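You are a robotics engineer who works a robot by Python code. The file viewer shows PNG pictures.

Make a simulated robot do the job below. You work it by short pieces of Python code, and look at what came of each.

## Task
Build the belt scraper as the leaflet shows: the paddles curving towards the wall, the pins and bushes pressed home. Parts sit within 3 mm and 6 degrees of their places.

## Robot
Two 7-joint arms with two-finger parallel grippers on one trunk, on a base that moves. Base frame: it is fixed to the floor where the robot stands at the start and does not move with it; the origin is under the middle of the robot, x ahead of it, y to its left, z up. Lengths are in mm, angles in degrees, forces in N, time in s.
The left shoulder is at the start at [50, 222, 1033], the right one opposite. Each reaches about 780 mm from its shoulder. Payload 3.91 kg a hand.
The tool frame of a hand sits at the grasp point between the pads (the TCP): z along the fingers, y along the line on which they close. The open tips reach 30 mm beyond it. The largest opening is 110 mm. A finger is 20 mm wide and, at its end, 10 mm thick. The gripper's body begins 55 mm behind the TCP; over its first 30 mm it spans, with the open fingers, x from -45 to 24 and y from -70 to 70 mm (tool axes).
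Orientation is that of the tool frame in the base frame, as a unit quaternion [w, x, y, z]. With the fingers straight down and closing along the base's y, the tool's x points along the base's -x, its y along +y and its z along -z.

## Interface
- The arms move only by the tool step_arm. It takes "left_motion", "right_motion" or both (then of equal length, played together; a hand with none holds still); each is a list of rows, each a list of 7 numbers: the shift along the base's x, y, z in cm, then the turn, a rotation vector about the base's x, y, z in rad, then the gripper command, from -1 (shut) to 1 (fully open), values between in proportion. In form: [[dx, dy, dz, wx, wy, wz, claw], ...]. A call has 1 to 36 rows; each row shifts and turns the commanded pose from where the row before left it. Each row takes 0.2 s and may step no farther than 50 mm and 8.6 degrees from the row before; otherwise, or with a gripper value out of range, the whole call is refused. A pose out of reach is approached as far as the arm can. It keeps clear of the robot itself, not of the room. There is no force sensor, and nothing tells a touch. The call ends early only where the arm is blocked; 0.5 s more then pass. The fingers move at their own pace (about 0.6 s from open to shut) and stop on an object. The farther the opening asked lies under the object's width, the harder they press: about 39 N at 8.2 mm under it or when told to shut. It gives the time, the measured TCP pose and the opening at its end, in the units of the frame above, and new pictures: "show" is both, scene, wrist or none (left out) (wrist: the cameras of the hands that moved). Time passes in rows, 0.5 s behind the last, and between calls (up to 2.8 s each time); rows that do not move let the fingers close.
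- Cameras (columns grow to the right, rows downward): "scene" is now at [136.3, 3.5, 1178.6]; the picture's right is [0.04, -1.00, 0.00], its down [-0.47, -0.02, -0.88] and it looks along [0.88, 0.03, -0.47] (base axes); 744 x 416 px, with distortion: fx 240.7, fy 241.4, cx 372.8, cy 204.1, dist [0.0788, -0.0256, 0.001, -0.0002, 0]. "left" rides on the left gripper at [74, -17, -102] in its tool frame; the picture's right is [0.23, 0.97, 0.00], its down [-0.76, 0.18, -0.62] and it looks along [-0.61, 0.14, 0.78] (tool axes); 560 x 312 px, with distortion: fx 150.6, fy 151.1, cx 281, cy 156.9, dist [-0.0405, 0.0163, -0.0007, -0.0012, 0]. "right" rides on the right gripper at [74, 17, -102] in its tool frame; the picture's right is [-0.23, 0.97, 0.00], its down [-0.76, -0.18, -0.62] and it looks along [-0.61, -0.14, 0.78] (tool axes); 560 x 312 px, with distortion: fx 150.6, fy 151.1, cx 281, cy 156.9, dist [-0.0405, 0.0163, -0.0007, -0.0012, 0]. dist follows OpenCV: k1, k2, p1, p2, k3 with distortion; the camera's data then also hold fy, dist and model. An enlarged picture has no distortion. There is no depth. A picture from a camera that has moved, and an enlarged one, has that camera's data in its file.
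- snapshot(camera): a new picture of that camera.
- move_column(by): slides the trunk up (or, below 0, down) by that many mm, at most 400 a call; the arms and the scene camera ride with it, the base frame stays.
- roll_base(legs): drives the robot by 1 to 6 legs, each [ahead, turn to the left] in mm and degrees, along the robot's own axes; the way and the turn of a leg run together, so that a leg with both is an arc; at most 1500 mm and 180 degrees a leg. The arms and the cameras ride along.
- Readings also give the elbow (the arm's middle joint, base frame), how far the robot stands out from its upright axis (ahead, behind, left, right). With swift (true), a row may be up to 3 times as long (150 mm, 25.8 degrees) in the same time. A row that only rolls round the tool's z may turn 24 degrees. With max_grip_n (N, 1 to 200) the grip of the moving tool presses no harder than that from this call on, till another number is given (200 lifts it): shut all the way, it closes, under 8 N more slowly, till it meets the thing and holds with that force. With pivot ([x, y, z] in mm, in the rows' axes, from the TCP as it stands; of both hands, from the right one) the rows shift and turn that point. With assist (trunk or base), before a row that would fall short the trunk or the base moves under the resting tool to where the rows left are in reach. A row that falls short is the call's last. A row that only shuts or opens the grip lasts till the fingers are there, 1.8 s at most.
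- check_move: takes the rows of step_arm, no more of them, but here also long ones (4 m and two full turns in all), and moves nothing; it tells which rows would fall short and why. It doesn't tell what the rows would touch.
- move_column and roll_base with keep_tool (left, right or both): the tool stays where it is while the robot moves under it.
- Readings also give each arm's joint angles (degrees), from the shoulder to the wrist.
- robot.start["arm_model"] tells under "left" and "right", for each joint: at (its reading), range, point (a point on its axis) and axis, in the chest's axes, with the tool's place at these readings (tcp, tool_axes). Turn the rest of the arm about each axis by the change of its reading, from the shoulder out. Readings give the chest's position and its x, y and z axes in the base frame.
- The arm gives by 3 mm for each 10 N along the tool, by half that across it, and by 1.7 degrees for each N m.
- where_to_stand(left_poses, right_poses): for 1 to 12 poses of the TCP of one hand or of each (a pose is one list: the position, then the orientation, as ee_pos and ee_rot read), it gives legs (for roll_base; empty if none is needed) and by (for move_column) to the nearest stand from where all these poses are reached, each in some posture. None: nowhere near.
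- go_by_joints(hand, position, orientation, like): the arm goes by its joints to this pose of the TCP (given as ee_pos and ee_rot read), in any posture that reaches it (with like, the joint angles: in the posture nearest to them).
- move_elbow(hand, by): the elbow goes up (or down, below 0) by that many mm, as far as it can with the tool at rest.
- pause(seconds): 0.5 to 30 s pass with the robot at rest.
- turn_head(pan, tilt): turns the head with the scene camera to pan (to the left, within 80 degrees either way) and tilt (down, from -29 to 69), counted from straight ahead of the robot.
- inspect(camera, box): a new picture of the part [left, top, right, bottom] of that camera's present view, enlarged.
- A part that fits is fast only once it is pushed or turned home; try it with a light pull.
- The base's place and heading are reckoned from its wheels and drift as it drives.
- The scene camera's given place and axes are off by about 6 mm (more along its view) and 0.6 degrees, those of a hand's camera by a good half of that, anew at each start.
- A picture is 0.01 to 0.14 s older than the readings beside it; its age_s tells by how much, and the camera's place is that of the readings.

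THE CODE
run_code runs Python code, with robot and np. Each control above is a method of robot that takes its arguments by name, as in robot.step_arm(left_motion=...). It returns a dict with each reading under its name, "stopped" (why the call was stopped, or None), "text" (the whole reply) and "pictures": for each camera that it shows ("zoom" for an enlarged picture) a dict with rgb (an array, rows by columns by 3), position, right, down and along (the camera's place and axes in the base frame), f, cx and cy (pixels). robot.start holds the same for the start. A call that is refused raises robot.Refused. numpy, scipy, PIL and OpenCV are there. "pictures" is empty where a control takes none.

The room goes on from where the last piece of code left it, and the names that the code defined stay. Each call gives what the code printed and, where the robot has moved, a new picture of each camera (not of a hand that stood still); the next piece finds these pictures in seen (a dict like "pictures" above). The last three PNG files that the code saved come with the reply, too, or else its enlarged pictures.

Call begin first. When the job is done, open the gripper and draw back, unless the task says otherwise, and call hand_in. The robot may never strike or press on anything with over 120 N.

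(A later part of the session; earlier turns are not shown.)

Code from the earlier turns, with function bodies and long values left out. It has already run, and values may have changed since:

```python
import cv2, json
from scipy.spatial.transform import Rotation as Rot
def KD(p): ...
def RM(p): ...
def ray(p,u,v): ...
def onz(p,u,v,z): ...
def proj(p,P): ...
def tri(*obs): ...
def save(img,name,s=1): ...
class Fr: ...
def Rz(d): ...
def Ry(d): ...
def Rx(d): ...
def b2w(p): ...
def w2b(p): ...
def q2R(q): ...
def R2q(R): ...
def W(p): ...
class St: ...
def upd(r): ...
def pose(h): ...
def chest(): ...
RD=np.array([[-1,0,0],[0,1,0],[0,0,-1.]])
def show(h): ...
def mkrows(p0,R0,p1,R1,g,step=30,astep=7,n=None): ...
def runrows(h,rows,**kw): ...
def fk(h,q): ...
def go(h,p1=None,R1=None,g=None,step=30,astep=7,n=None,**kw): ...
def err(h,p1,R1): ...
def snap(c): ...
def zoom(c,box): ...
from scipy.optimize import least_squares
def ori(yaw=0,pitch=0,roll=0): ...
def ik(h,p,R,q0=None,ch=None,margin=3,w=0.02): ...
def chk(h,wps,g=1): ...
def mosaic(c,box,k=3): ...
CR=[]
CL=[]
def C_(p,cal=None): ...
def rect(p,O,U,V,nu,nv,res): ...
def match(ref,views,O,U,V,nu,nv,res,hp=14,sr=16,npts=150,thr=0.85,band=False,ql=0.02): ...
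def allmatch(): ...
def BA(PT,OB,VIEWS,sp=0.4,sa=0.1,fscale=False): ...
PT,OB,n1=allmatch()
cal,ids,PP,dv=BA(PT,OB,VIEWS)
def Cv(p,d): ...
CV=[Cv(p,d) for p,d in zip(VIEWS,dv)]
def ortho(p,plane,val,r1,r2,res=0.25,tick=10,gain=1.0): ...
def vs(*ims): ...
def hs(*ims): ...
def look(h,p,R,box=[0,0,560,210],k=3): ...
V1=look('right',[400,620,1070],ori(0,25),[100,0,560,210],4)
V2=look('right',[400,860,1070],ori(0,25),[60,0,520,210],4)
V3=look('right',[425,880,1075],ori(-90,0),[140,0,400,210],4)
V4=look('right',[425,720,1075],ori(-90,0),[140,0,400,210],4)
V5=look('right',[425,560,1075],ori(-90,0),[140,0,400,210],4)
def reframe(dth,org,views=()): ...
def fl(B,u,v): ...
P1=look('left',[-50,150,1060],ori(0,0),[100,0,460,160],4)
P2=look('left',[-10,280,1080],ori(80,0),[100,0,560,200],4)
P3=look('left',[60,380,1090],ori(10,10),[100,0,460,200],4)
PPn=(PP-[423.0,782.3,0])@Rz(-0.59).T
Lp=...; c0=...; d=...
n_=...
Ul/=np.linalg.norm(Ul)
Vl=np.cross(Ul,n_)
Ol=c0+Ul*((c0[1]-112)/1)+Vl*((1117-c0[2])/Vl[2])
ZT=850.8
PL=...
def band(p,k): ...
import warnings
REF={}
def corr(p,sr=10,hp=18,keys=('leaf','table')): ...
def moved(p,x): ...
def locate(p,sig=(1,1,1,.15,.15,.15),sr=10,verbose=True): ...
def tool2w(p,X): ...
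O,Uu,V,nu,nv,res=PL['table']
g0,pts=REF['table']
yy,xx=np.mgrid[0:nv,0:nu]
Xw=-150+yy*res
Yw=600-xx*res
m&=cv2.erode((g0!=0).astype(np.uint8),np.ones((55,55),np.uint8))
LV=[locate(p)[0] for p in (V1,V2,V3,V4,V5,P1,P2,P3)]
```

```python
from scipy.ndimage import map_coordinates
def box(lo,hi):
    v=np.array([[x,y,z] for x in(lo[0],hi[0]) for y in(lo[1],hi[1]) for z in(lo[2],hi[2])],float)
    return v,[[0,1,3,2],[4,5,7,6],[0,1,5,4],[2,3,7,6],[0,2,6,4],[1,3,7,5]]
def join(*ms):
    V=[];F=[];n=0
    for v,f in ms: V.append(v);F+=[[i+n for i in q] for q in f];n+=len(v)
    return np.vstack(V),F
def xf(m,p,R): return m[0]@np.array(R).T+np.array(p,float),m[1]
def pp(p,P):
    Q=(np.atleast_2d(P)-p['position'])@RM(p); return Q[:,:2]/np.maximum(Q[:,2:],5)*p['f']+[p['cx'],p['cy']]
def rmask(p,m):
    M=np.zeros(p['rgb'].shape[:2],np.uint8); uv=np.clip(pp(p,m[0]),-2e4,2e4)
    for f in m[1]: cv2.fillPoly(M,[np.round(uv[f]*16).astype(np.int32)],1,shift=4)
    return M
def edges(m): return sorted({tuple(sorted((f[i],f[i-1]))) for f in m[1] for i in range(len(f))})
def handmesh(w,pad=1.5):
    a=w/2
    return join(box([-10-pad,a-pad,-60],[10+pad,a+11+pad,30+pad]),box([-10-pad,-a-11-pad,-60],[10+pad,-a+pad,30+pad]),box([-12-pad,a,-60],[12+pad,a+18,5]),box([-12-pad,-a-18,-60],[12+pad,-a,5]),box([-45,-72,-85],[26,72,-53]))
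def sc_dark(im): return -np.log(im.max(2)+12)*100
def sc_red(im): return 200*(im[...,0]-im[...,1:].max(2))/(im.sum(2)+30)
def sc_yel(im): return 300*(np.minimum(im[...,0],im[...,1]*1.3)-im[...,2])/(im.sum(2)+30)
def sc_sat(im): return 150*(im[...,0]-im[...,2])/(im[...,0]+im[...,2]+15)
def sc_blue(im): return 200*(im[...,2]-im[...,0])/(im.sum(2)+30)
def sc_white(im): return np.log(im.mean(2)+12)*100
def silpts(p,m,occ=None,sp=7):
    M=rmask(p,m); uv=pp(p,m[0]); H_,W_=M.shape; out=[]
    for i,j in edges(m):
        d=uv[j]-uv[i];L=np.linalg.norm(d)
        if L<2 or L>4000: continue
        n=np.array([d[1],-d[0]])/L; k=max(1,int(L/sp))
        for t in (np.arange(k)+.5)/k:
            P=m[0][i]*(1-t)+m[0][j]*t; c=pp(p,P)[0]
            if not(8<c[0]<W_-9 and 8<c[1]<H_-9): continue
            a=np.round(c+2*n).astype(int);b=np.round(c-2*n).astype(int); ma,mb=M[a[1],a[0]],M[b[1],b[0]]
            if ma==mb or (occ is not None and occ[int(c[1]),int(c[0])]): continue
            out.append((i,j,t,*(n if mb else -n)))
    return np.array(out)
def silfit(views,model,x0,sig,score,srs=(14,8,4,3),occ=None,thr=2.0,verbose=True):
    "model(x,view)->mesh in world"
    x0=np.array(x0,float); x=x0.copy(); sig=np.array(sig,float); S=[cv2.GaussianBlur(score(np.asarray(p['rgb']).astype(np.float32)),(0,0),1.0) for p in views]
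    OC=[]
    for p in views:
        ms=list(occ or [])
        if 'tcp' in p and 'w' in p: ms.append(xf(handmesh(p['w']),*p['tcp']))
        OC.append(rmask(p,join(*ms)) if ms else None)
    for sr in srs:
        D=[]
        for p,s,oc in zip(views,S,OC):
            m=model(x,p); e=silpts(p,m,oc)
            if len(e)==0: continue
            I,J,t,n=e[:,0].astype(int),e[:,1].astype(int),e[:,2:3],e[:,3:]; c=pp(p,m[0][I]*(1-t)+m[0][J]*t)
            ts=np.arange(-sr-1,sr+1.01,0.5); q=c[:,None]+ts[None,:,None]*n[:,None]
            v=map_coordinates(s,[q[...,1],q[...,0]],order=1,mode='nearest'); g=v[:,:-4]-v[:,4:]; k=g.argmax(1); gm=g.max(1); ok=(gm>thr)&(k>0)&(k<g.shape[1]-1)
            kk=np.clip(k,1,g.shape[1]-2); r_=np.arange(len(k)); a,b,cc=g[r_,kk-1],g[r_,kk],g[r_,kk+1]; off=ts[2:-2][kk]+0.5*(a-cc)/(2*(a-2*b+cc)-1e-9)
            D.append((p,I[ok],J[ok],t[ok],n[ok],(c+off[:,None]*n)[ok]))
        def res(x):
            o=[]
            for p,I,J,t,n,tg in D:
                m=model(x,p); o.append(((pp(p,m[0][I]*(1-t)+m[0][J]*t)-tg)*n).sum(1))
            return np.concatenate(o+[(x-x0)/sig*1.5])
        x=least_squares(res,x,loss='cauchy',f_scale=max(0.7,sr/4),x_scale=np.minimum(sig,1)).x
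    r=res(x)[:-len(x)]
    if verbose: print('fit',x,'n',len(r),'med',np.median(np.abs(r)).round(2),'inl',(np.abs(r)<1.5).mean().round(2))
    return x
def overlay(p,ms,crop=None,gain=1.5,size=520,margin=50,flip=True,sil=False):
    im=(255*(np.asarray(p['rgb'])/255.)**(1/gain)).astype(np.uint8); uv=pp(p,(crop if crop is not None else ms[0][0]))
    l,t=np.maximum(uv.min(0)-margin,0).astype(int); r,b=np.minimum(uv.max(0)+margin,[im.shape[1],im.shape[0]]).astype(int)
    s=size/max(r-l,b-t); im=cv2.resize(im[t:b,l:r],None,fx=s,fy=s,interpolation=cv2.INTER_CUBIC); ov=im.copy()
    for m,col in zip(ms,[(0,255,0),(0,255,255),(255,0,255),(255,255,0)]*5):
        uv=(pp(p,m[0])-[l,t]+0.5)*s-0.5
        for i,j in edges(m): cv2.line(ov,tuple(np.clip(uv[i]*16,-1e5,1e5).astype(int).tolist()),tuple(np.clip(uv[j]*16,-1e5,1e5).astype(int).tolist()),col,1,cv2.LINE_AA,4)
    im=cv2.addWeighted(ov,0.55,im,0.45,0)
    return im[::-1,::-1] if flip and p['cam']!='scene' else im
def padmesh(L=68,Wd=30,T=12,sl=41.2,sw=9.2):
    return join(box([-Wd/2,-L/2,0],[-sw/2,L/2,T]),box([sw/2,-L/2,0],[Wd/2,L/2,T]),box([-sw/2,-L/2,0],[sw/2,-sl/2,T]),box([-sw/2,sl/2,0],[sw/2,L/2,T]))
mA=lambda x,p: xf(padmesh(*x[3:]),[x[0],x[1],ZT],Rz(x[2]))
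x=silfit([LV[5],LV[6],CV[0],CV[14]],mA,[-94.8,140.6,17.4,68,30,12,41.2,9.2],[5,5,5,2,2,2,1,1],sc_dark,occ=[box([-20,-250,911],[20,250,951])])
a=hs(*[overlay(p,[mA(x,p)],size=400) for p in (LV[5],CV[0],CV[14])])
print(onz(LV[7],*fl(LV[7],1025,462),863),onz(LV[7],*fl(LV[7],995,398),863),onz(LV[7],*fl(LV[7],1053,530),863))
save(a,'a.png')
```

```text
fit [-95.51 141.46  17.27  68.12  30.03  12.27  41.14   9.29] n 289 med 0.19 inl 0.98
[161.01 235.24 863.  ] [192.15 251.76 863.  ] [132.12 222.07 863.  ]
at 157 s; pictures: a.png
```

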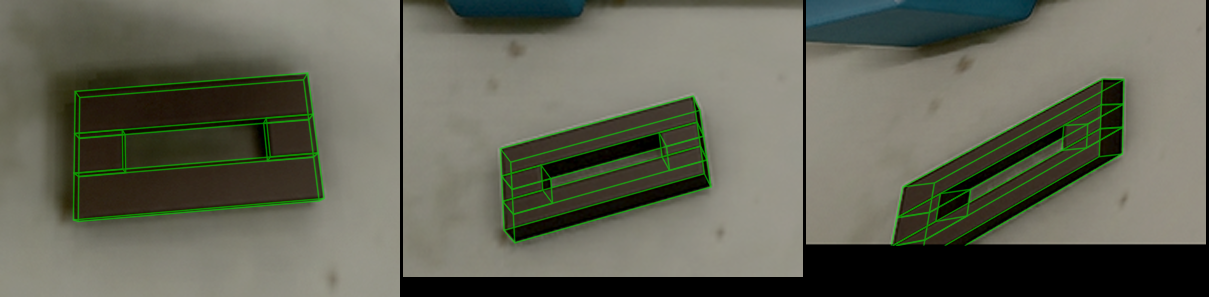

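```python
PAD=padmesh()
def G(w): return float(np.clip(w/55-1,-1,1))
def goto(h,p,R,g=None,tol=0.8,tries=2,**kw):
    go(h,p,R,g,**kw)
    for i in range(tries):
        e,a=err(h,p,R)
        if np.linalg.norm(e)<tol and np.linalg.norm(a)<0.4: break
        if np.linalg.norm(e)>12: print('FAR',e,a); break
        go(h,p,R,n=1)
    return err(h,p,R)
def grip(h,w,**kw):
    St.grip[h]=G(w); r=runrows(h,[[0,0,0,0,0,0,G(w)]],**kw); return St.r[h+'_grip_width']
def view(h,box=[120,0,440,200],k=3):
    p=C_(mosaic(h,box,k))
    if h!='scene': p['w']=St.r[h+'_grip_width']
    return p
def rel(h,d,w=(0,0,0),n=1,**kw):
    p,R=pose(h); return go(h,p+np.array(d,float),Rot.from_rotvec(np.radians(w)).as_matrix()@R,n=n,**kw)
go('left',[-40,250,1100],ori(17.3))
print(goto('left',[-95.5,141.5,1060],ori(17.3),G(88)))
print(goto('left',[-95.5,141.5,1010],ori(17.3)))
for d in ([0,0,0],[1,0,0],[1,0,0],[0,1,0],[0,1,0],[-2,-2,0],[0,0,0],[0,0,-10],[0,0,-10]):
    rel('left',d); v=view('left',[100,0,560,160],2); o,x=locate(v,verbose=False); print(d,'read',v['tcp'][0],'vis',o['tcp'][0],x[3:], chest()[0])
```

```text
(array([ 0.31, -0.67,  0.5 ]), array([ 0.05, -0.1 ,  0.27]))
(array([ 0.88, -0.74,  1.1 ]), array([-0.05, -0.15,  0.27]))
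[0, 0, 0] read [ -96.34  142.52 1008.7 ] vis [ -96.47  143.25 1009.18] [-0.11  0.03  0.11] [-410.16  -17.34 1230.7 ]
[1, 0, 0] read [ -94.81  142.19 1008.4 ] vis [ -95.08  142.87 1008.4 ] [-0.17  0.02  0.19] [-410.16  -17.34 1230.7 ]
[1, 0, 0] read [ -93.11  142.12 1008.5 ] vis [ -94.03  142.97 1009.31] [-0.18  0.07  0.16] [-410.16  -17.34 1230.7 ]
[0, 1, 0] read [ -93.54  143.31 1009.1 ] vis [ -94.5   144.61 1008.61] [-0.12  0.12  0.21] [-410.16  -17.34 1230.7 ]
[0, 1, 0] read [ -93.66  144.61 1008.2 ] vis [ -95.    145.9  1007.62] [-0.05  0.14  0.14] [-410.16  -17.34 1230.7 ]
[-2, -2, 0] read [ -95.13  143.08 1007.8 ] vis [ -95.49  144.34 1007.02] [-0.18  0.07  0.08] [-410.16  -17.34 1230.7 ]
[0, 0, 0] read [ -95.21  143.02 1007.8 ] vis [ -95.65  144.44 1007.1 ] [-0.23  0.07  0.07] [-410.16  -17.34 1230.7 ]
[0, 0, -10] read [-95.25 142.1  999.3 ] vis [-95.48 142.86 999.53] [-0.1   0.04  0.16] [-410.02  -17.35 1230.7 ]
[0, 0, -10] read [-93.96 143.37 988.9 ] vis [-94.51 143.15 988.07] [-0.26  0.05  0.14] [-410.02  -17.35 1230.7 ]
at 168 s; pictures: scene, left, 487_zoom.png, 488_zoom.png, 489_zoom.png
```

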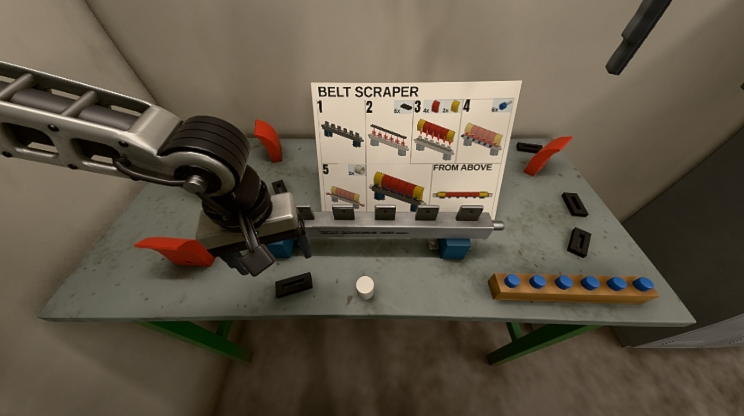

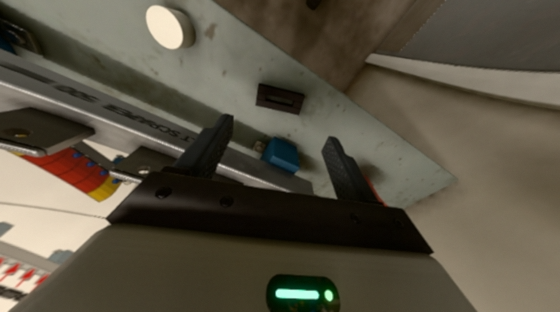

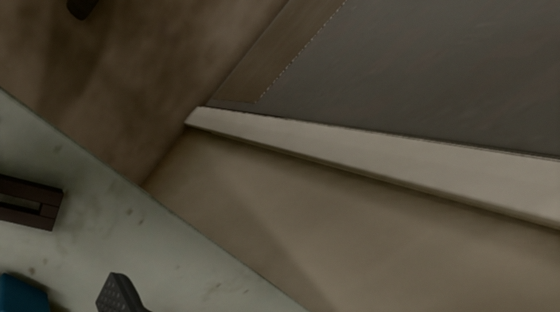

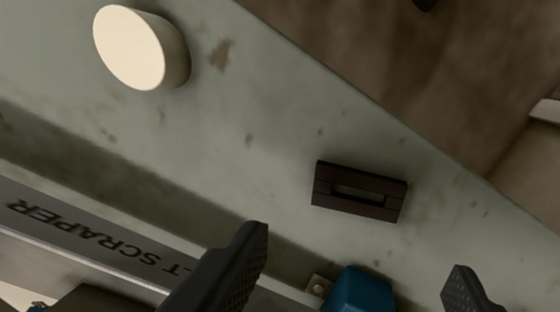

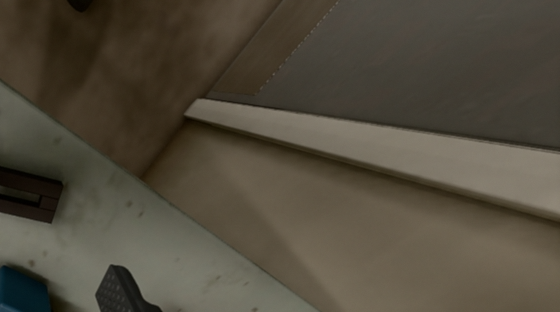

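```python
print(goto('left',[-95.5,140.8,915],ori(17.3),step=20))
print(goto('left',[-95.5,140.8,883.5],ori(17.3),step=12))
print(grip('left',0)); show('left')
pg=pose('left')
go('left',[-100,141,1060],step=25); 
v=view('left',[190,60,370,190],4)
def inhand(v,mesh,p0,R0,score,sig=(2,2,2,2,2,2),views=None,**kw):
    "p0,R0: part pose in tool frame"
    def f(x,p):
        return xf(xf(mesh,p0+x[:3],Rot.from_rotvec(np.radians(x[3:6])).as_matrix()@R0),*p['tcp'])
    x=silfit(views or [v],f,np.zeros(6),sig,score,**kw)
    return p0+x[:3],Rot.from_rotvec(np.radians(x[3:6])).as_matrix()@R0,f(x,v)
def totool(pg,p,R): return pg[1].T@(np.array(p,float)-pg[0]),pg[1].T@R
hp0,hR0=totool(pg,[-95.5,141.5,ZT],Rz(17.3)); print(hp0)
hp,hR,m=inhand(v,PAD,hp0,hR0,sc_dark)
print(hp,np.degrees(Rot.from_matrix(hR@RD.T).as_rotvec()))
save(overlay(v,[m],size=800),'a.png')
```

```text
(array([ 1.03,  1.61, -0.9 ]), array([-0.05,  0.1 ,  0.16]))
(array([ 0.6 ,  0.38, -0.  ]), array([-0.05,  0.1 , -0.09]))
67.2
left pos [-96.02 140.48 883.4 ] z [ 0.  0. -1.] y [-0.3   0.95  0.  ] w 67.2 q [91.0, 40.5, -126.0, 123.5, -110.6, 60.8, -74.3] elb [-121.52  383.41 1220.2 ]
[-0.74  0.8  32.6 ]
fit [-3.29  1.17 -0.49 -0.15 -1.38  0.04] n 129 med 0.15 inl 0.99
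[-4.03  1.97 32.11] [-0.13 -1.27  0.13]
at 175 s; pictures: scene, left, a.png
```

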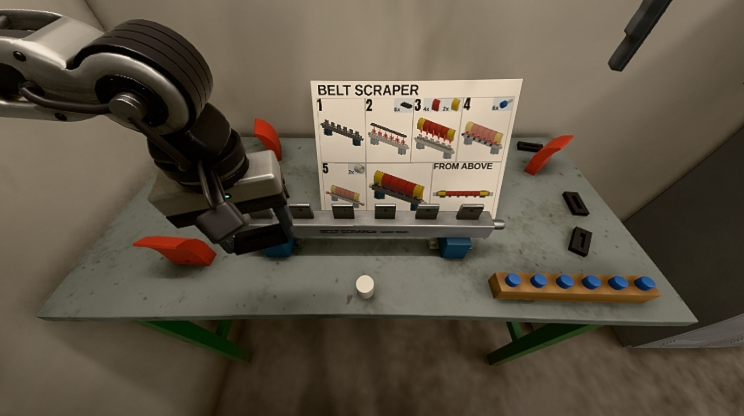

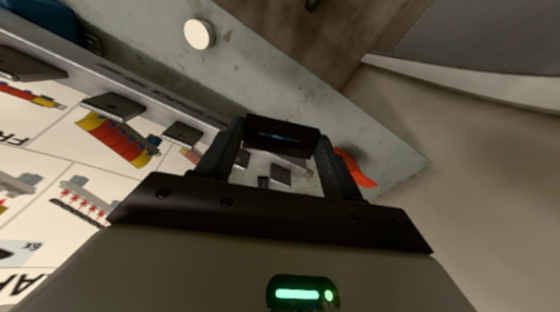

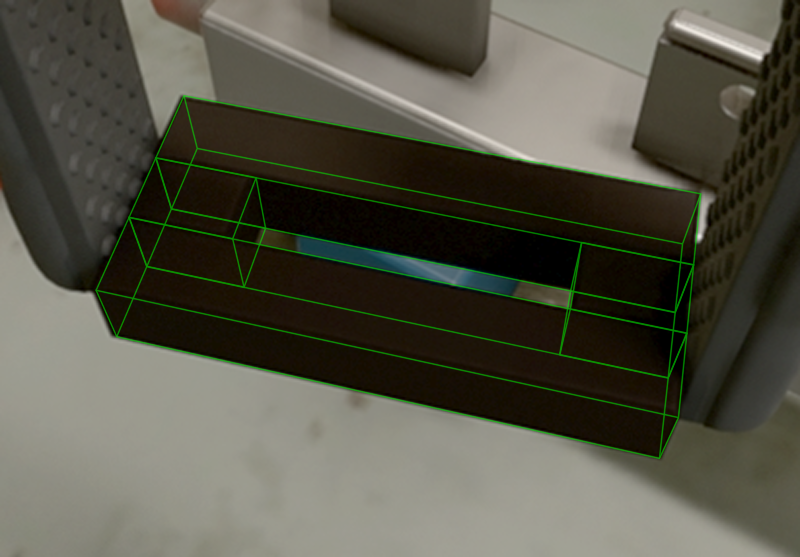

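```python
v=view('left',[0,0,560,200],2.4); o,x=locate(v)
s=view('scene',[150,70,620,320],2); o,x=locate(s,sig=(3,3,3,.3,.3,.3)); print(St.r['text'])
```

```text
locate n 50 res 0.14 cam [-1.53 -0.75 -0.65  0.04 -0.04  0.  ] tcp [-1.46 -0.68 -0.59]
locate n 260 res 0.07 cam [ 0.2  -0.04 -0.04 -0.01  0.02 -0.01] tcp 
t: 174.6
left_ee_pos: [825.7, 519.5, 1059.4]
left_ee_rot: [0.001, 0.179, 0.984, -0.001]
left_grip_width: 67.2
left_joint angles: [115.1, 48.3, -111.6, 133.5, -79.5, 77.2, -81.7]
left_elbow: [946.2, 778.3, 1308.7]
right_ee_pos: [598.6, 100.6, 1249.2]
right_ee_rot: [-0.001, 0.485, 0.875, 0.001]
right_grip_width: 110.0
right_joint angles: [137.0, 60.2, -109.7, 99.0, -63.8, 107.8, -121.1]
right_elbow: [326.7, 115.7, 1340.6]
left joints allow a turn about the tool's z of: [90.0, -260.0]
trunk travel left (down, up): [-470.0, 13.0]
robot x, y, heading: [486.0, 587.9, -38.4]
stands out: [437.0, 293.0, 499.0, 539.0]
chest position: [485.9, 587.4, 1226.4]
chest axes: [[0.7863, -0.6178, 0.0001], [0.6178, 0.7863, 0.0001], [-0.0001, 0.0, 1.0]]
head pan, tilt: [0.0, 50.0]
at 175 s; pictures: 510_zoom.png, 511_zoom.png, 512_zoom.png
```

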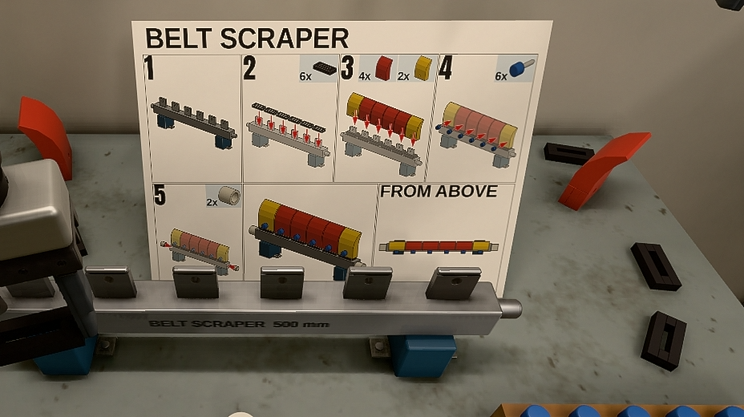

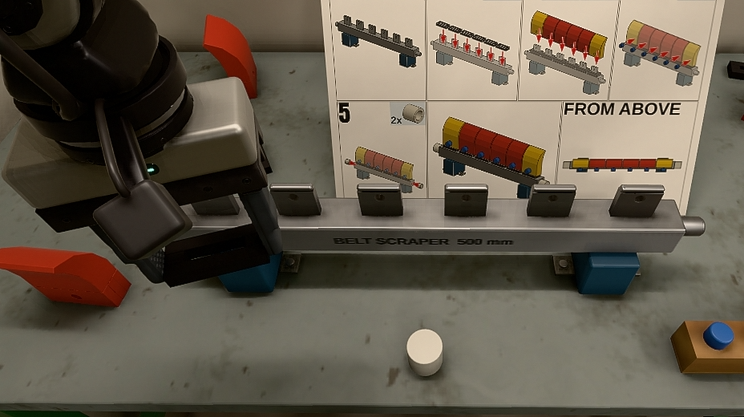

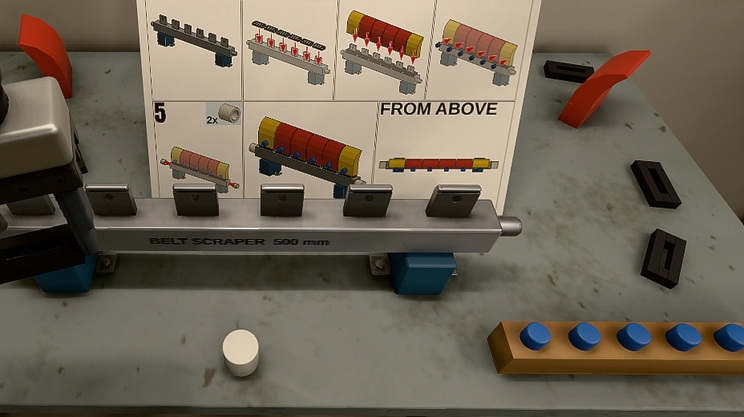

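```python
def tcp_for(pw,Rw,hp,hR):
    R=Rw@hR.T; return np.array(pw,float)-R@hp,R
def vloc(h,verbose=False):
    v=view(h,[0,0,560,200],2.4); o,x=locate(v,sig=(1.5,1.5,1.5,.15,.15,.15),verbose=verbose); return o
def partpose(o,hp,hR): return o['tcp'][0]+o['tcp'][1]@hp,o['tcp'][1]@hR
def servo(h,pw,Rw,hp,hR,tol=0.45,ztol=1.2,atol=0.6,it=6,ax=2):
    for i in range(it+1):
        o=vloc(h); p,R=partpose(o,hp,hR); e=np.array(pw,float)-p; a=np.degrees(Rot.from_matrix(Rw@R.T).as_rotvec())
        print(' servo e',e,'a',a)
        if (np.abs(np.delete(e,ax)).max()<tol and abs(e[ax])<ztol and np.abs(a).max()<atol) or i==it: break
        if np.abs(a).max()<atol: rel(h,e)
        else:
            pt,Rt=tcp_for(pw,Rw,hp,hR); rel(h,pt-o['tcp'][0],a)
    return o
def tongue(y): return join(box([-3.9,y-20,951.5],[4.1,y+20,987.8]),box([-2.9,y-19,987.8],[3.1,y+19,992.5]))
BEAM=box([-20,-249,911.5],[20,249,951.5])
pt,Rt=tcp_for([0.1,120,1012],np.eye(3),hp,hR)
go('left',pt+[0,0,15],Rt); goto('left',pt,Rt,tol=1.5)
v=view('left',[190,60,370,190],4); hp,hR,m=inhand(v,PAD,hp,hR,sc_dark,srs=(6,4,3))
o=servo('left',[0.1,120,996.5],np.eye(3),hp,hR)
s=view('scene',[250,170,350,230],5)
save(hs(overlay(o,[xf(PAD,*partpose(o,hp,hR)),tongue(120),tongue(40)],size=700,margin=70),overlay(s,[xf(PAD,*partpose(o,hp,hR)),tongue(120),tongue(40)],size=600,margin=90)),'a.png')
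```

```text
fit [-0.9   0.57 -0.22  0.06  0.04  0.2 ] n 22 med 0.58 inl 0.77
 servo e [ -0.77  -1.5  -15.95] a [-0.03 -0.25  0.41]
 servo e [ 1.35  0.46 -1.28] a [-0.08 -0.18  0.36]
 servo e [-1.11 -0.15  1.29] a [ 0.03 -0.2   0.44]
 servo e [-0.11 -2.33 -1.75] a [-0.12 -0.05  0.34]
 servo e [0.23 0.28 3.8 ] a [-0.14 -0.27  0.44]
 servo e [-0.51  1.62 -3.52] a [-0.08 -0.1   0.4 ]
 servo e [0.62 0.2  2.01] a [-0.12 -0.28  0.39]
at 180 s; pictures: scene, left, a.png
```

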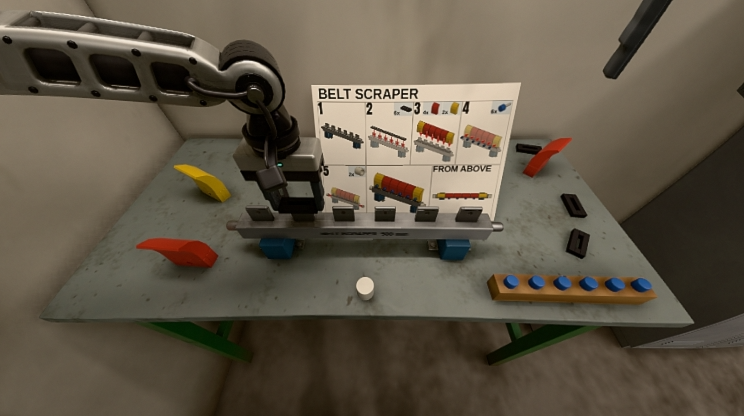

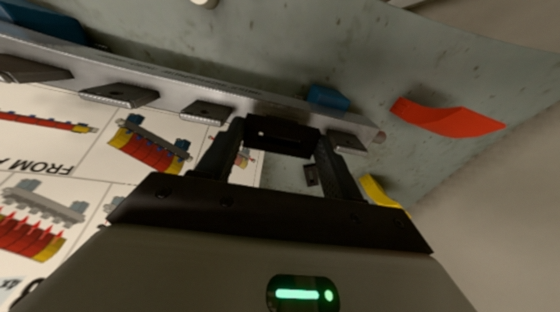

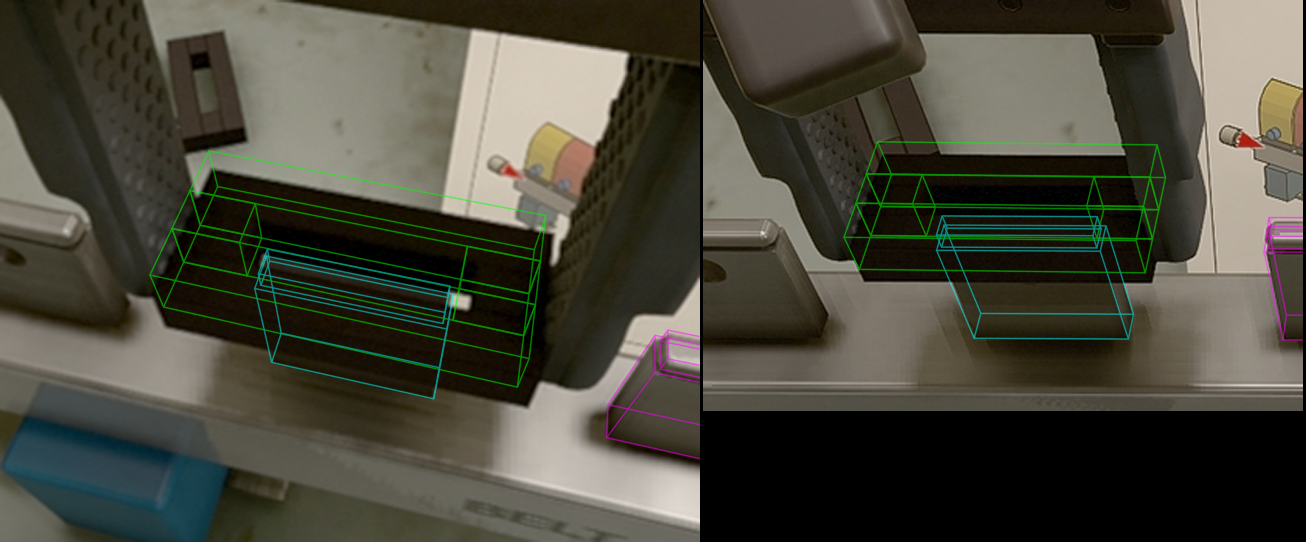

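```python
MOUNT={}
for h,L in(('left',CL),('right',CR)):
    T=np.array([p['tcp'][1].T@(p['position']-p['tcp'][0]) for p in L]); Rm=Rot.from_matrix(np.array([p['tcp'][1].T@RM(p) for p in L])).mean().as_matrix()
    print(h,T.mean(0),T.std(0)); MOUNT[h]=(np.median(T,0),Rm)
def tcp_of(p):
    t,Rm=MOUNT[p['cam']]; U,_,Vt=np.linalg.svd(RM(p)); R=U@Vt@Rm.T; return p['position']-R@t,R
def zoom(c,box):
    r=robot.inspect(camera=c,box=[int(round(b)) for b in box]); p=W(r['pictures']['zoom']); p['cam']=c; p['dist']=None; p['fy']=p['f']
    if c!='scene': p['tcp']=tcp_of(p)
    return p
def wait(s=0.5): return upd(robot.pause(seconds=s))
print(pose('left')[0]); wait(); print(pose('left')[0],chest()[0])
for d,n in (([0,0,15],1),([0,0,-5],1),([0,0,-5],3),([2,0,0],1),([-2,0,0],3)):
    p0=pose('left')[0]; rel('left',d,n=n); print(d,n,'t',St.r['t'],pose('left')[0]-p0,chest()[0])
    for i in range(4):
        wait(); print('    t',St.r['t'],pose('left')[0]-p0,chest()[0])
```

```text
left [  73.78  -16.48 -101.8 ] [0.63 0.79 0.82]
right [  74.01   18.17 -101.66] [1.14 1.2  0.7 ]
[  -4.55  116.66 1026.4 ]
[  -4.55  116.66 1026.3 ] [-410.19  -15.84 1234.6 ]
[0, 0, 15] 1 t 180.8 [-0.01 -0.64 16.6 ] [-410.49  -15.94 1234.6 ]
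    t 181.3 [ 0.41 -0.69 16.4 ] [-410.19  -15.84 1234.6 ]
    t 181.8 [ 0.41 -0.69 16.3 ] [-410.19  -15.84 1234.6 ]
    t 182.3 [ 0.41 -0.69 16.4 ] [-410.19  -15.84 1234.6 ]
    t 182.8 [ 0.41 -0.69 16.4 ] [-410.19  -15.84 1234.6 ]
[0, 0, -5] 1 t 183.5 [ 1.12 -0.14 -6.3 ] [-410.13  -15.92 1234.6 ]
    t 184.0 [ 0.92 -0.04 -6.6 ] [-410.19  -15.84 1234.6 ]
    t 184.5 [ 1.    0.02 -6.5 ] [-410.19  -15.84 1234.6 ]
    t 185.0 [ 1.    0.02 -6.5 ] [-410.19  -15.84 1234.6 ]
    t 185.5 [ 1.    0.02 -6.5 ] [-410.19  -15.84 1234.6 ]
[0, 0, -5] 3 t 186.4 [-0.46 -0.23 -4.5 ] [-410.19  -15.84 1234.6 ]
    t 186.9 [-0.53 -0.29 -4.6 ] [-410.19  -15.84 1234.6 ]
    t 187.4 [-0.53 -0.29 -4.6 ] [-410.19  -15.84 1234.6 ]
    t 187.9 [-0.52 -0.15 -4.6 ] [-410.19  -15.84 1234.6 ]
    t 188.4 [-0.52 -0.15 -4.6 ] [-410.19  -15.84 1234.6 ]
[2, 0, 0] 1 t 188.8 [ 0.7   1.05 -0.3 ] [-410.19  -15.84 1234.6 ]
    t 189.3 [ 0.62  0.99 -0.4 ] [-410.19  -15.84 1234.6 ]
    t 189.8 [ 0.54  0.93 -0.4 ] [-410.19  -15.84 1234.6 ]
    t 190.3 [ 0.62  0.99 -0.4 ] [-410.19  -15.84 1234.6 ]
    t 190.8 [ 0.62  0.99 -0.4 ] [-410.19  -15.84 1234.6 ]
[-2, 0, 0] 3 t 191.7 [-1.11 -0.36  0.4 ] [-410.19  -15.84 1234.6 ]
    t 192.2 [-1.03 -0.3   0.5 ] [-410.19  -15.84 1234.6 ]
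    t 192.7 [-1.03 -0.3   0.5 ] [-410.19  -15.84 1234.6 ]
    t 193.2 [-1.11 -0.36  0.5 ] [-410.19  -15.84 1234.6 ]
    t 193.8 [-1.11 -0.36  0.5 ] [-410.19  -15.84 1234.6 ]
at 194 s; pictures: scene, left
```

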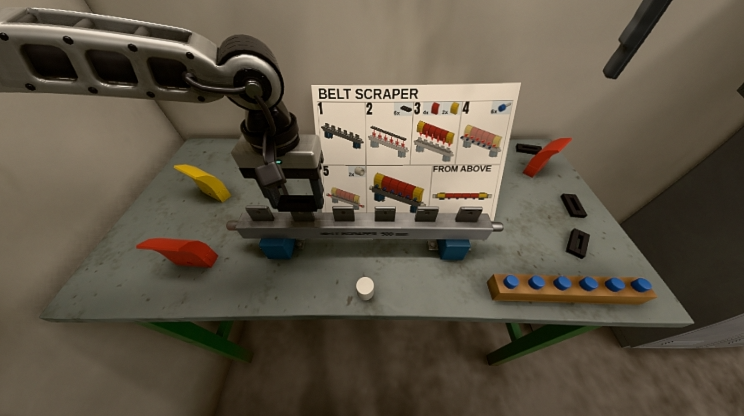

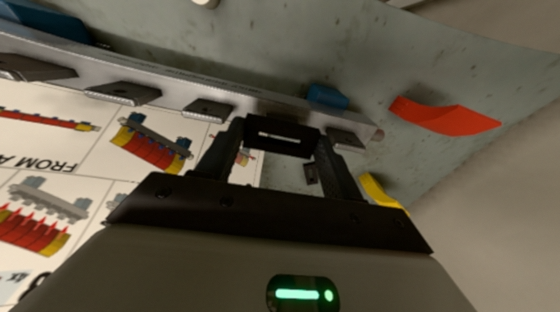

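```python
for h,sg in(('left',-1),('right',1)):
    a=np.radians(13.2)*sg; b=np.radians(38.6)
    rr=np.array([-np.sin(a),np.cos(a),0]); al=np.array([-np.sin(b)*np.cos(a),-np.sin(b)*np.sin(a),np.cos(b)]); Rm=np.array([rr,np.cross(al,rr),al]).T
    print(np.degrees(Rot.from_matrix(Rm@MOUNT[h][1].T).as_rotvec())); MOUNT[h]=(np.array([74,17.35*sg,-101.8]),Rm)
go('left',pose('left')[0]+[-40,0,40]); wait()
v=view('left',[190,60,370,190],4); hp,hR,m=inhand(v,PAD,hp0,hR0,sc_dark); print(hp)
rel('left',[40,0,-35],n=3); wait()
v=view('left',[190,60,370,190],4); hp,hR,m=inhand(v,PAD,hp,hR,sc_dark,srs=(6,4,3)); print(hp)
prev=None
for d in ([0,0,0],[1,0,0],[1,0,0],[0,1,0],[0,1,0],[-2,-2,0],[0,0,0],[0,0,-3],[0.5,0,0],[0,0.5,0]):
    rel('left',d); wait(); v=view('left',[0,0,560,160],2); o,x=locate(v,sig=(1.5,1.5,1.5,.15,.15,.15),verbose=False); print(d,'read',pose('left')[0],'cam',v['tcp'][0],'vis',o['tcp'][0],x[3:])
```

```text
[-0.01 -0.06 -0.08]
[ 0.   -0.05  0.07]
fit [-1.65 -0.62  0.41 -0.04 -1.86 -0.08] n 129 med 0.21 inl 0.97
[-2.38  0.18 33.01]
fit [-0.21  0.44  0.28 -0.18 -0.44 -0.11] n 129 med 0.24 inl 0.98
[-2.59  0.62 33.29]
[0, 0, 0] read [  -4.7   116.04 1037.2 ] cam [  -3.8   116.05 1036.36] vis [  -4.62  117.41 1035.63] [-0.05  0.02 -0.02]
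[1, 0, 0] read [  -3.92  117.15 1036.3 ] cam [  -3.97  118.38 1035.87] vis [  -3.66  118.41 1035.47] [-0.06  0.03  0.05]
[1, 0, 0] read [  -1.33  119.04 1036.3 ] cam [  -2.19  118.33 1034.72] vis [  -2.67  118.37 1035.37] [0.05 0.1  0.03]
[0, 1, 0] read [  -1.33  119.04 1036.4 ] cam [  -2.18  118.34 1034.83] vis [  -2.75  118.4  1035.38] [0.05 0.08 0.03]
[0, 1, 0] read [  -1.43  119.98 1037.2 ] cam [  -1.83  120.33 1036.29] vis [  -2.73  120.43 1036.38] [ 0.03  0.03 -0.01]
[-2, -2, 0] read [  -4.21  117.69 1037.3 ] cam [  -4.52  117.48 1038.  ] vis [  -4.68  118.19 1036.3 ] [-0.1   0.1  -0.02]
[0, 0, 0] read [  -4.19  117.83 1037.3 ] cam [  -4.51  117.64 1038.  ] vis [  -4.64  118.35 1036.28] [-0.1   0.1  -0.02]
[0, 0, -3] read [  -4.63  116.6  1032.3 ] cam [  -4.32  118.37 1033.22] vis [  -4.67  118.44 1032.3 ] [0.03 0.02 0.12]
[0.5, 0, 0] read [  -4.63  116.6  1032.4 ] cam [  -4.22  118.44 1033.33] vis [  -4.61  118.51 1032.42] [0.03 0.02 0.12]
[0, 0.5, 0] read [  -4.63  116.6  1032.4 ] cam [  -4.23  118.44 1033.32] vis [  -4.7   118.57 1032.4 ] [0.03 0.   0.12]
at 206 s; pictures: scene, 685_zoom.png, 686_zoom.png, 687_zoom.png
```

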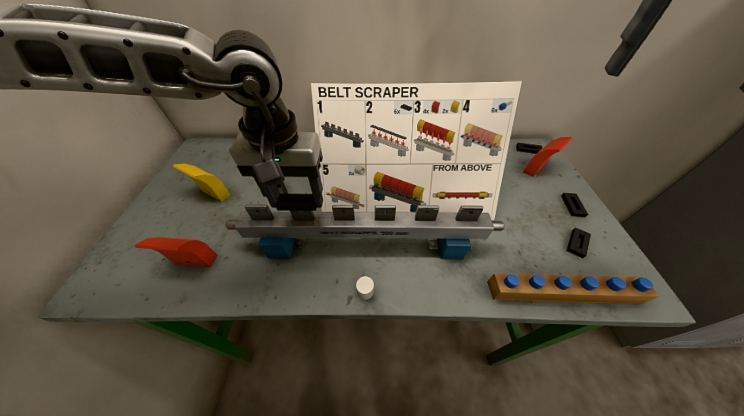

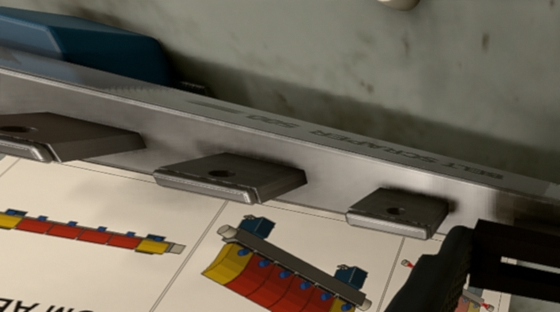

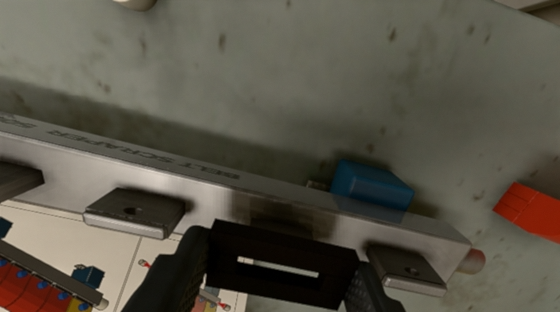

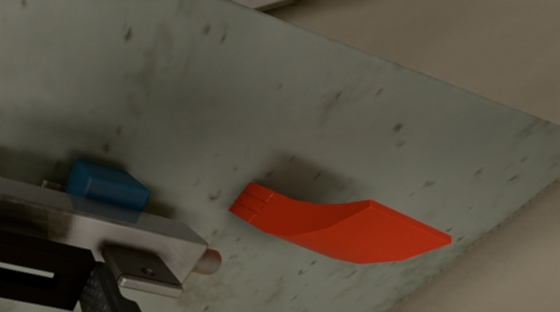

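```python
def servo(h,pw,Rw,hp,hR,tol=0.62,ztol=1.5,atol=0.6,it=6,ax=2):
    T=np.full(3,tol);T[ax]=ztol
    for i in range(it+1):
        wait(); o=vloc(h); p,R=partpose(o,hp,hR); e=np.array(pw,float)-p; a=np.degrees(Rot.from_matrix(Rw@R.T).as_rotvec())
        print(' servo e',e,'a',a)
        if ((np.abs(e)<T).all() and np.abs(a).max()<atol) or i==it: break
        if np.abs(a).max()<atol: rel(h,np.where(np.abs(e)<T,0,np.sign(e)*np.maximum(np.abs(e)-0.2,0.5)),n=1+int(np.linalg.norm(e)/8))
        else:
            pt,Rt=tcp_for(pw,Rw,hp,hR); rel(h,pt-o['tcp'][0],a,n=2)
    return o
v=view('left',[190,60,370,190],4); hp,hR,m=inhand(v,PAD,hp,hR0,sc_dark,sig=(2,2,2,.05,.05,1),srs=(6,4,3)); print(hp)
o=servo('left',[0.1,120,995.5],np.eye(3),hp,hR)
s=view('scene',[250,170,350,230],5)
save(hs(overlay(o,[xf(PAD,*partpose(o,hp,hR)),tongue(120),tongue(40)],size=700,margin=70),overlay(s,[xf(PAD,*partpose(o,hp,hR)),tongue(120),tongue(40)],size=600,margin=90)),'a.png')
```

```text
fit [ 0.59 -0.3  -0.61 -0.   -0.01 -0.06] n 130 med 0.27 inl 0.83
[-2.01  0.32 32.67]
 servo e [ 3.66  1.17 -4.14] a [ 0.08 -1.54  0.06]
 servo e [-0.13 -0.41 -0.62] a [ 0.11  0.15 -0.25]
at 207 s; pictures: scene, left, a.png
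```

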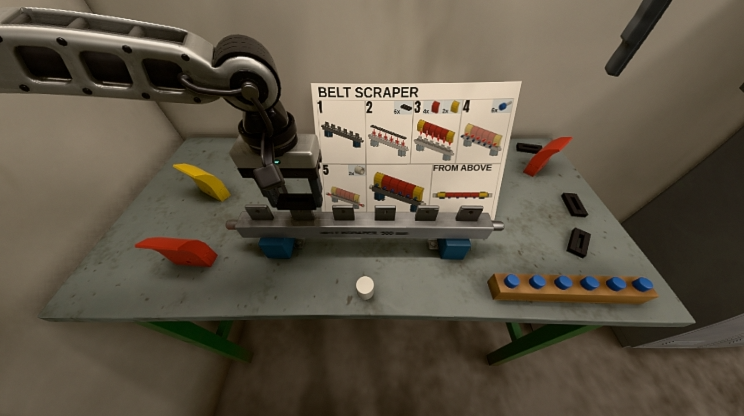

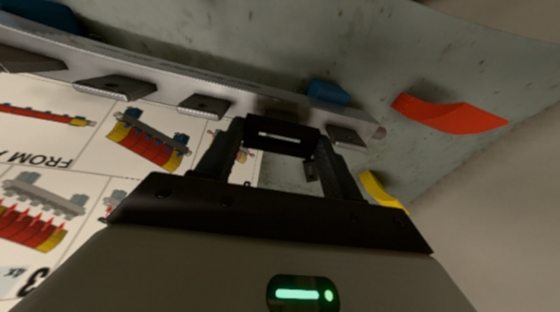

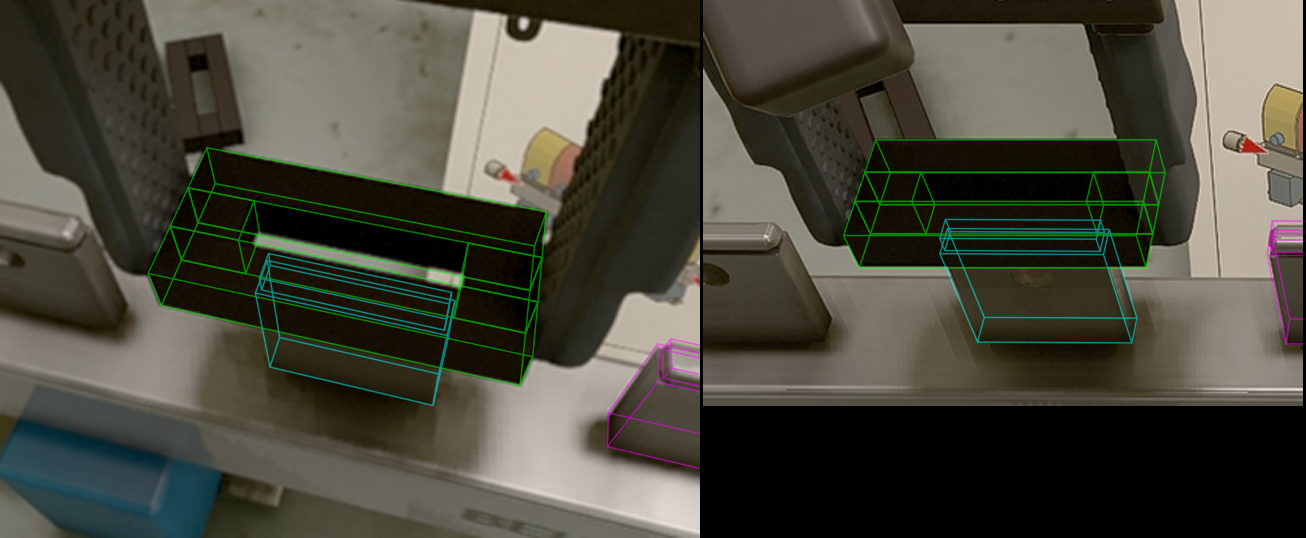

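```python
def descend(h,hp,hR,steps,d=np.array([0,0,-1.]),lim=1.8):
    wait(); o=vloc(h); p0=partpose(o,hp,hR)[0]; tot=0
    for s in steps:
        rel(h,d*s,n=max(1,int(np.ceil(s/4)))); tot+=s; wait(); o=vloc(h); p=partpose(o,hp,hR)[0]; lag=tot-(p-p0)@d
        print(' step',s,p,'lag',round(lag,1),'w',St.r[h+'_grip_width'])
        if lag>lim: print('BLOCKED'); return o,False
    return o,True
o,ok=descend('left',hp,hR,[5,4,5])
save(overlay(o,[xf(PAD,*partpose(o,hp,hR)),tongue(120),tongue(40)],size=700,margin=70),'a.png')
```

```text
step 5 [  0.21 120.36 990.85] lag -0.2 w 67.2
 step 4 [  0.28 120.35 987.74] lag 0.7 w 67.2
 step 5 [  1.19 120.37 981.78] lag -0.3 w 67.2
at 212 s; pictures: scene, left, a.png
```

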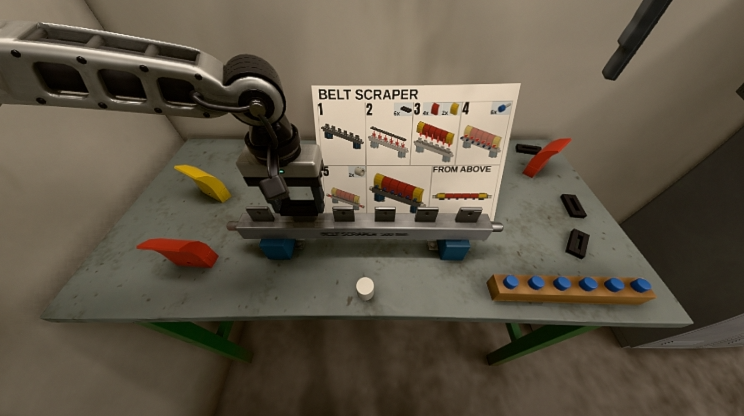

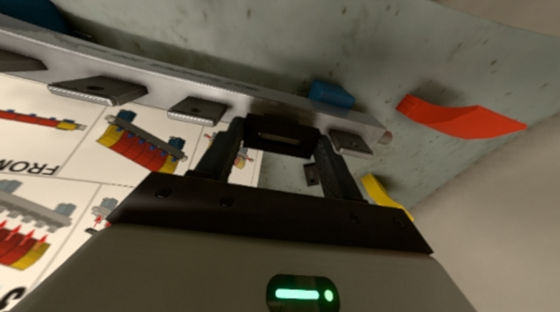

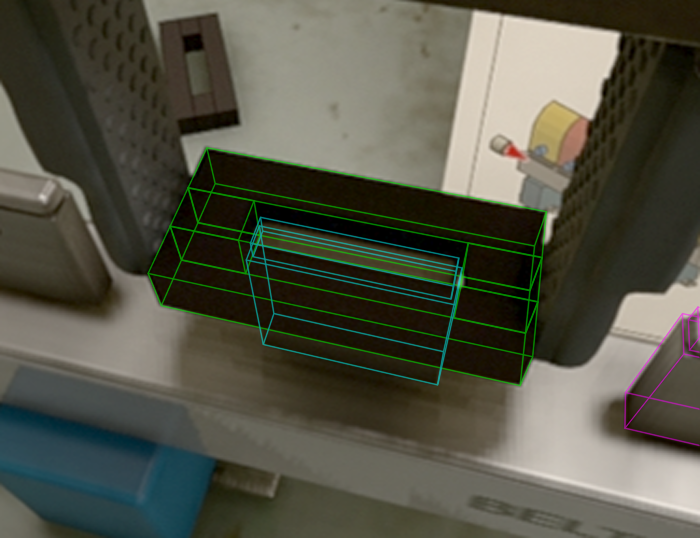

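```python
rel('left',[-0.6,0,0])
o,ok=descend('left',hp,hR,[12,12,6])
print(grip('left',78)); rel('left',[0,0,70],n=4); wait()
o=vloc('left')
save(overlay(o,[xf(PAD,[0.1,120,951.5],np.eye(3)),tongue(120)],size=700,margin=70),'a.png')
mP=lambda x,p: xf(PAD,[x[0],x[1],ZT],Rz(x[2]))
xB=silfit([LV[6],LV[7]],mP,[161.5,236,-63.7],[5,5,5],sc_dark)
```

```text
step 12 [  0.53 120.61 969.99] lag -0.8 w 67.2
 step 12 [  0.35 120.62 958.28] lag -0.5 w 67.2
 step 6 [  0.3  120.51 952.34] lag -0.5 w 67.2
78.2
fit [163.47 235.47 -62.13] n 161 med 0.31 inl 1.0
at 219 s; pictures: scene, left, a.png
```

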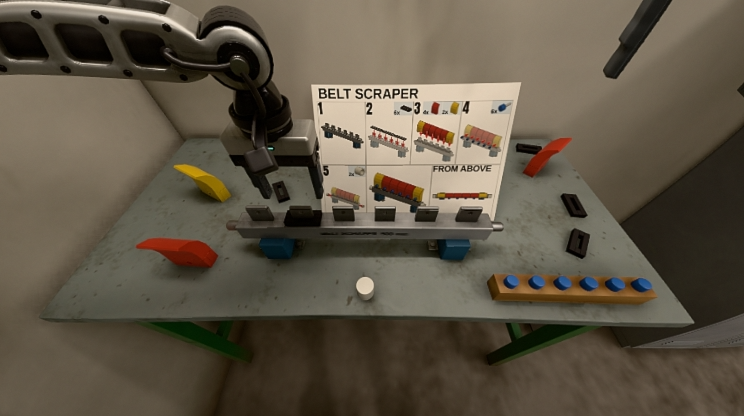

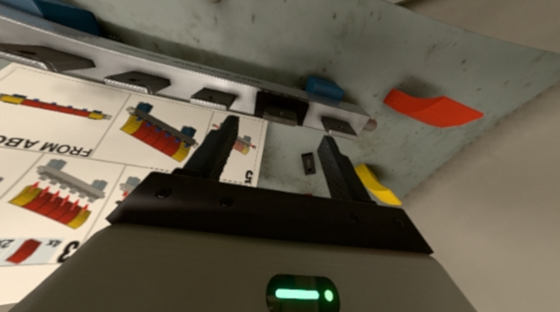

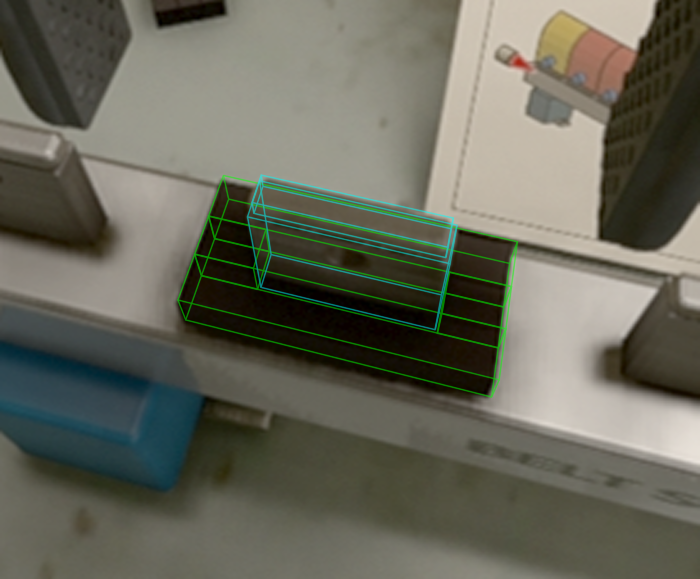

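```python
def ok(h,wps):
    t=chk(h,wps)['text']
    if 'every row' not in t: print(t); return False
    return True
def tservo(h,p,R,tol=1.0,it=3):
    return servo(h,p,R,np.zeros(3),np.eye(3),tol=tol,ztol=tol,atol=0.8,it=it)
R=ori(xB[2]+90); P=np.array([xB[0],xB[1],883.])
print(ik('left',P,R)[:2])
print(ok('left',[([20,220,1080],R),(P+[0,0,150],R),(P,R)]))
```

```text
(array([  82.4 ,   26.08, -113.27,   50.12,  -77.66,   65.31, -129.24]), 0.00263102296282849)
True
at 219 s; pictures: scene
```

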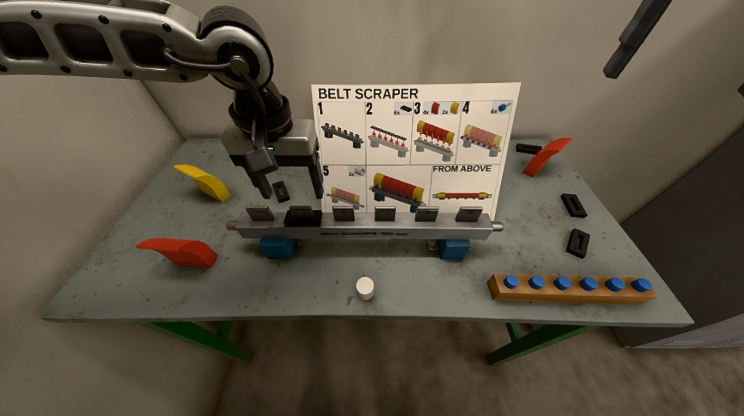

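```python
def pickpad(h,x,dyaw=90,w=55,hover=70,tilt=None,lift=170):
    R=ori(x[2]+dyaw) if tilt is None else ori(x[2]+dyaw,tilt)
    P=np.array([x[0],x[1],ZT+2.5])+[0,0,30*-R[2,2]+10*abs(R[2,0])]
    if tilt is not None: P[:2]-=R[:2,2]*24
    go(h,P-R[:,2]*hover,R,G(w),step=25); wait()
    v=view(h,[160,0,400,180],3); x=silfit([v],mP,x,[5,5,5],sc_dark)
    R=ori(x[2]+dyaw) if tilt is None else ori(x[2]+dyaw,tilt)
    P2=np.array([x[0],x[1],P[2]])
    if tilt is not None: P2[:2]-=R[:2,2]*24
    p0,R0=v['tcp']; a=np.degrees(Rot.from_matrix(R@R0.T).as_rotvec())
    rel(h,P2-R[:,2]*20-p0,a,n=3); rel(h,R[:,2]*20,n=3); wait()
    v2=view(h,[190,60,370,190],3); x2=silfit([v2],mP,x,[5,5,5],sc_dark); print('tcp',v2['tcp'][0],'aim',P2)
    hp0,hR0=totool(v2['tcp'],[x2[0],x2[1],ZT],Rz(x2[2]))
    print('grip',grip(h,0))
    rel(h,[0,0,20],n=2); rel(h,[0,0,lift-20],n=int(lift/30)+1); wait()
    v3=view(h,[190,60,370,190],4); hp,hR,m=inhand(v3,PAD,hp0,hR0,sc_dark,sig=(2,2,2,.1,.1,1.5)); print(hp)
    save(hs(overlay(v,[mP(x,v)]),overlay(v3,[m])),'a.png')
    return hp,hR
go('left',[20,220,1080],R); go('left',P+[0,0,170],R)
hp,hR=pickpad('left',xB)
```

```text
fit [164.33 235.53 -62.3 ] n 90 med 0.25 inl 0.99
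fit [164.43 234.05 -62.21] n 90 med 0.4 inl 0.96
tcp [164.91 232.21 882.34] aim [164.33 235.53 883.3 ]
grip 28.9
fit [ 0.26 -1.28 -0.56 -1.61 -0.   -0.12] n 119 med 0.34 inl 0.99
[-0.01  0.47 30.99]
at 230 s; pictures: scene, left, a.png
```

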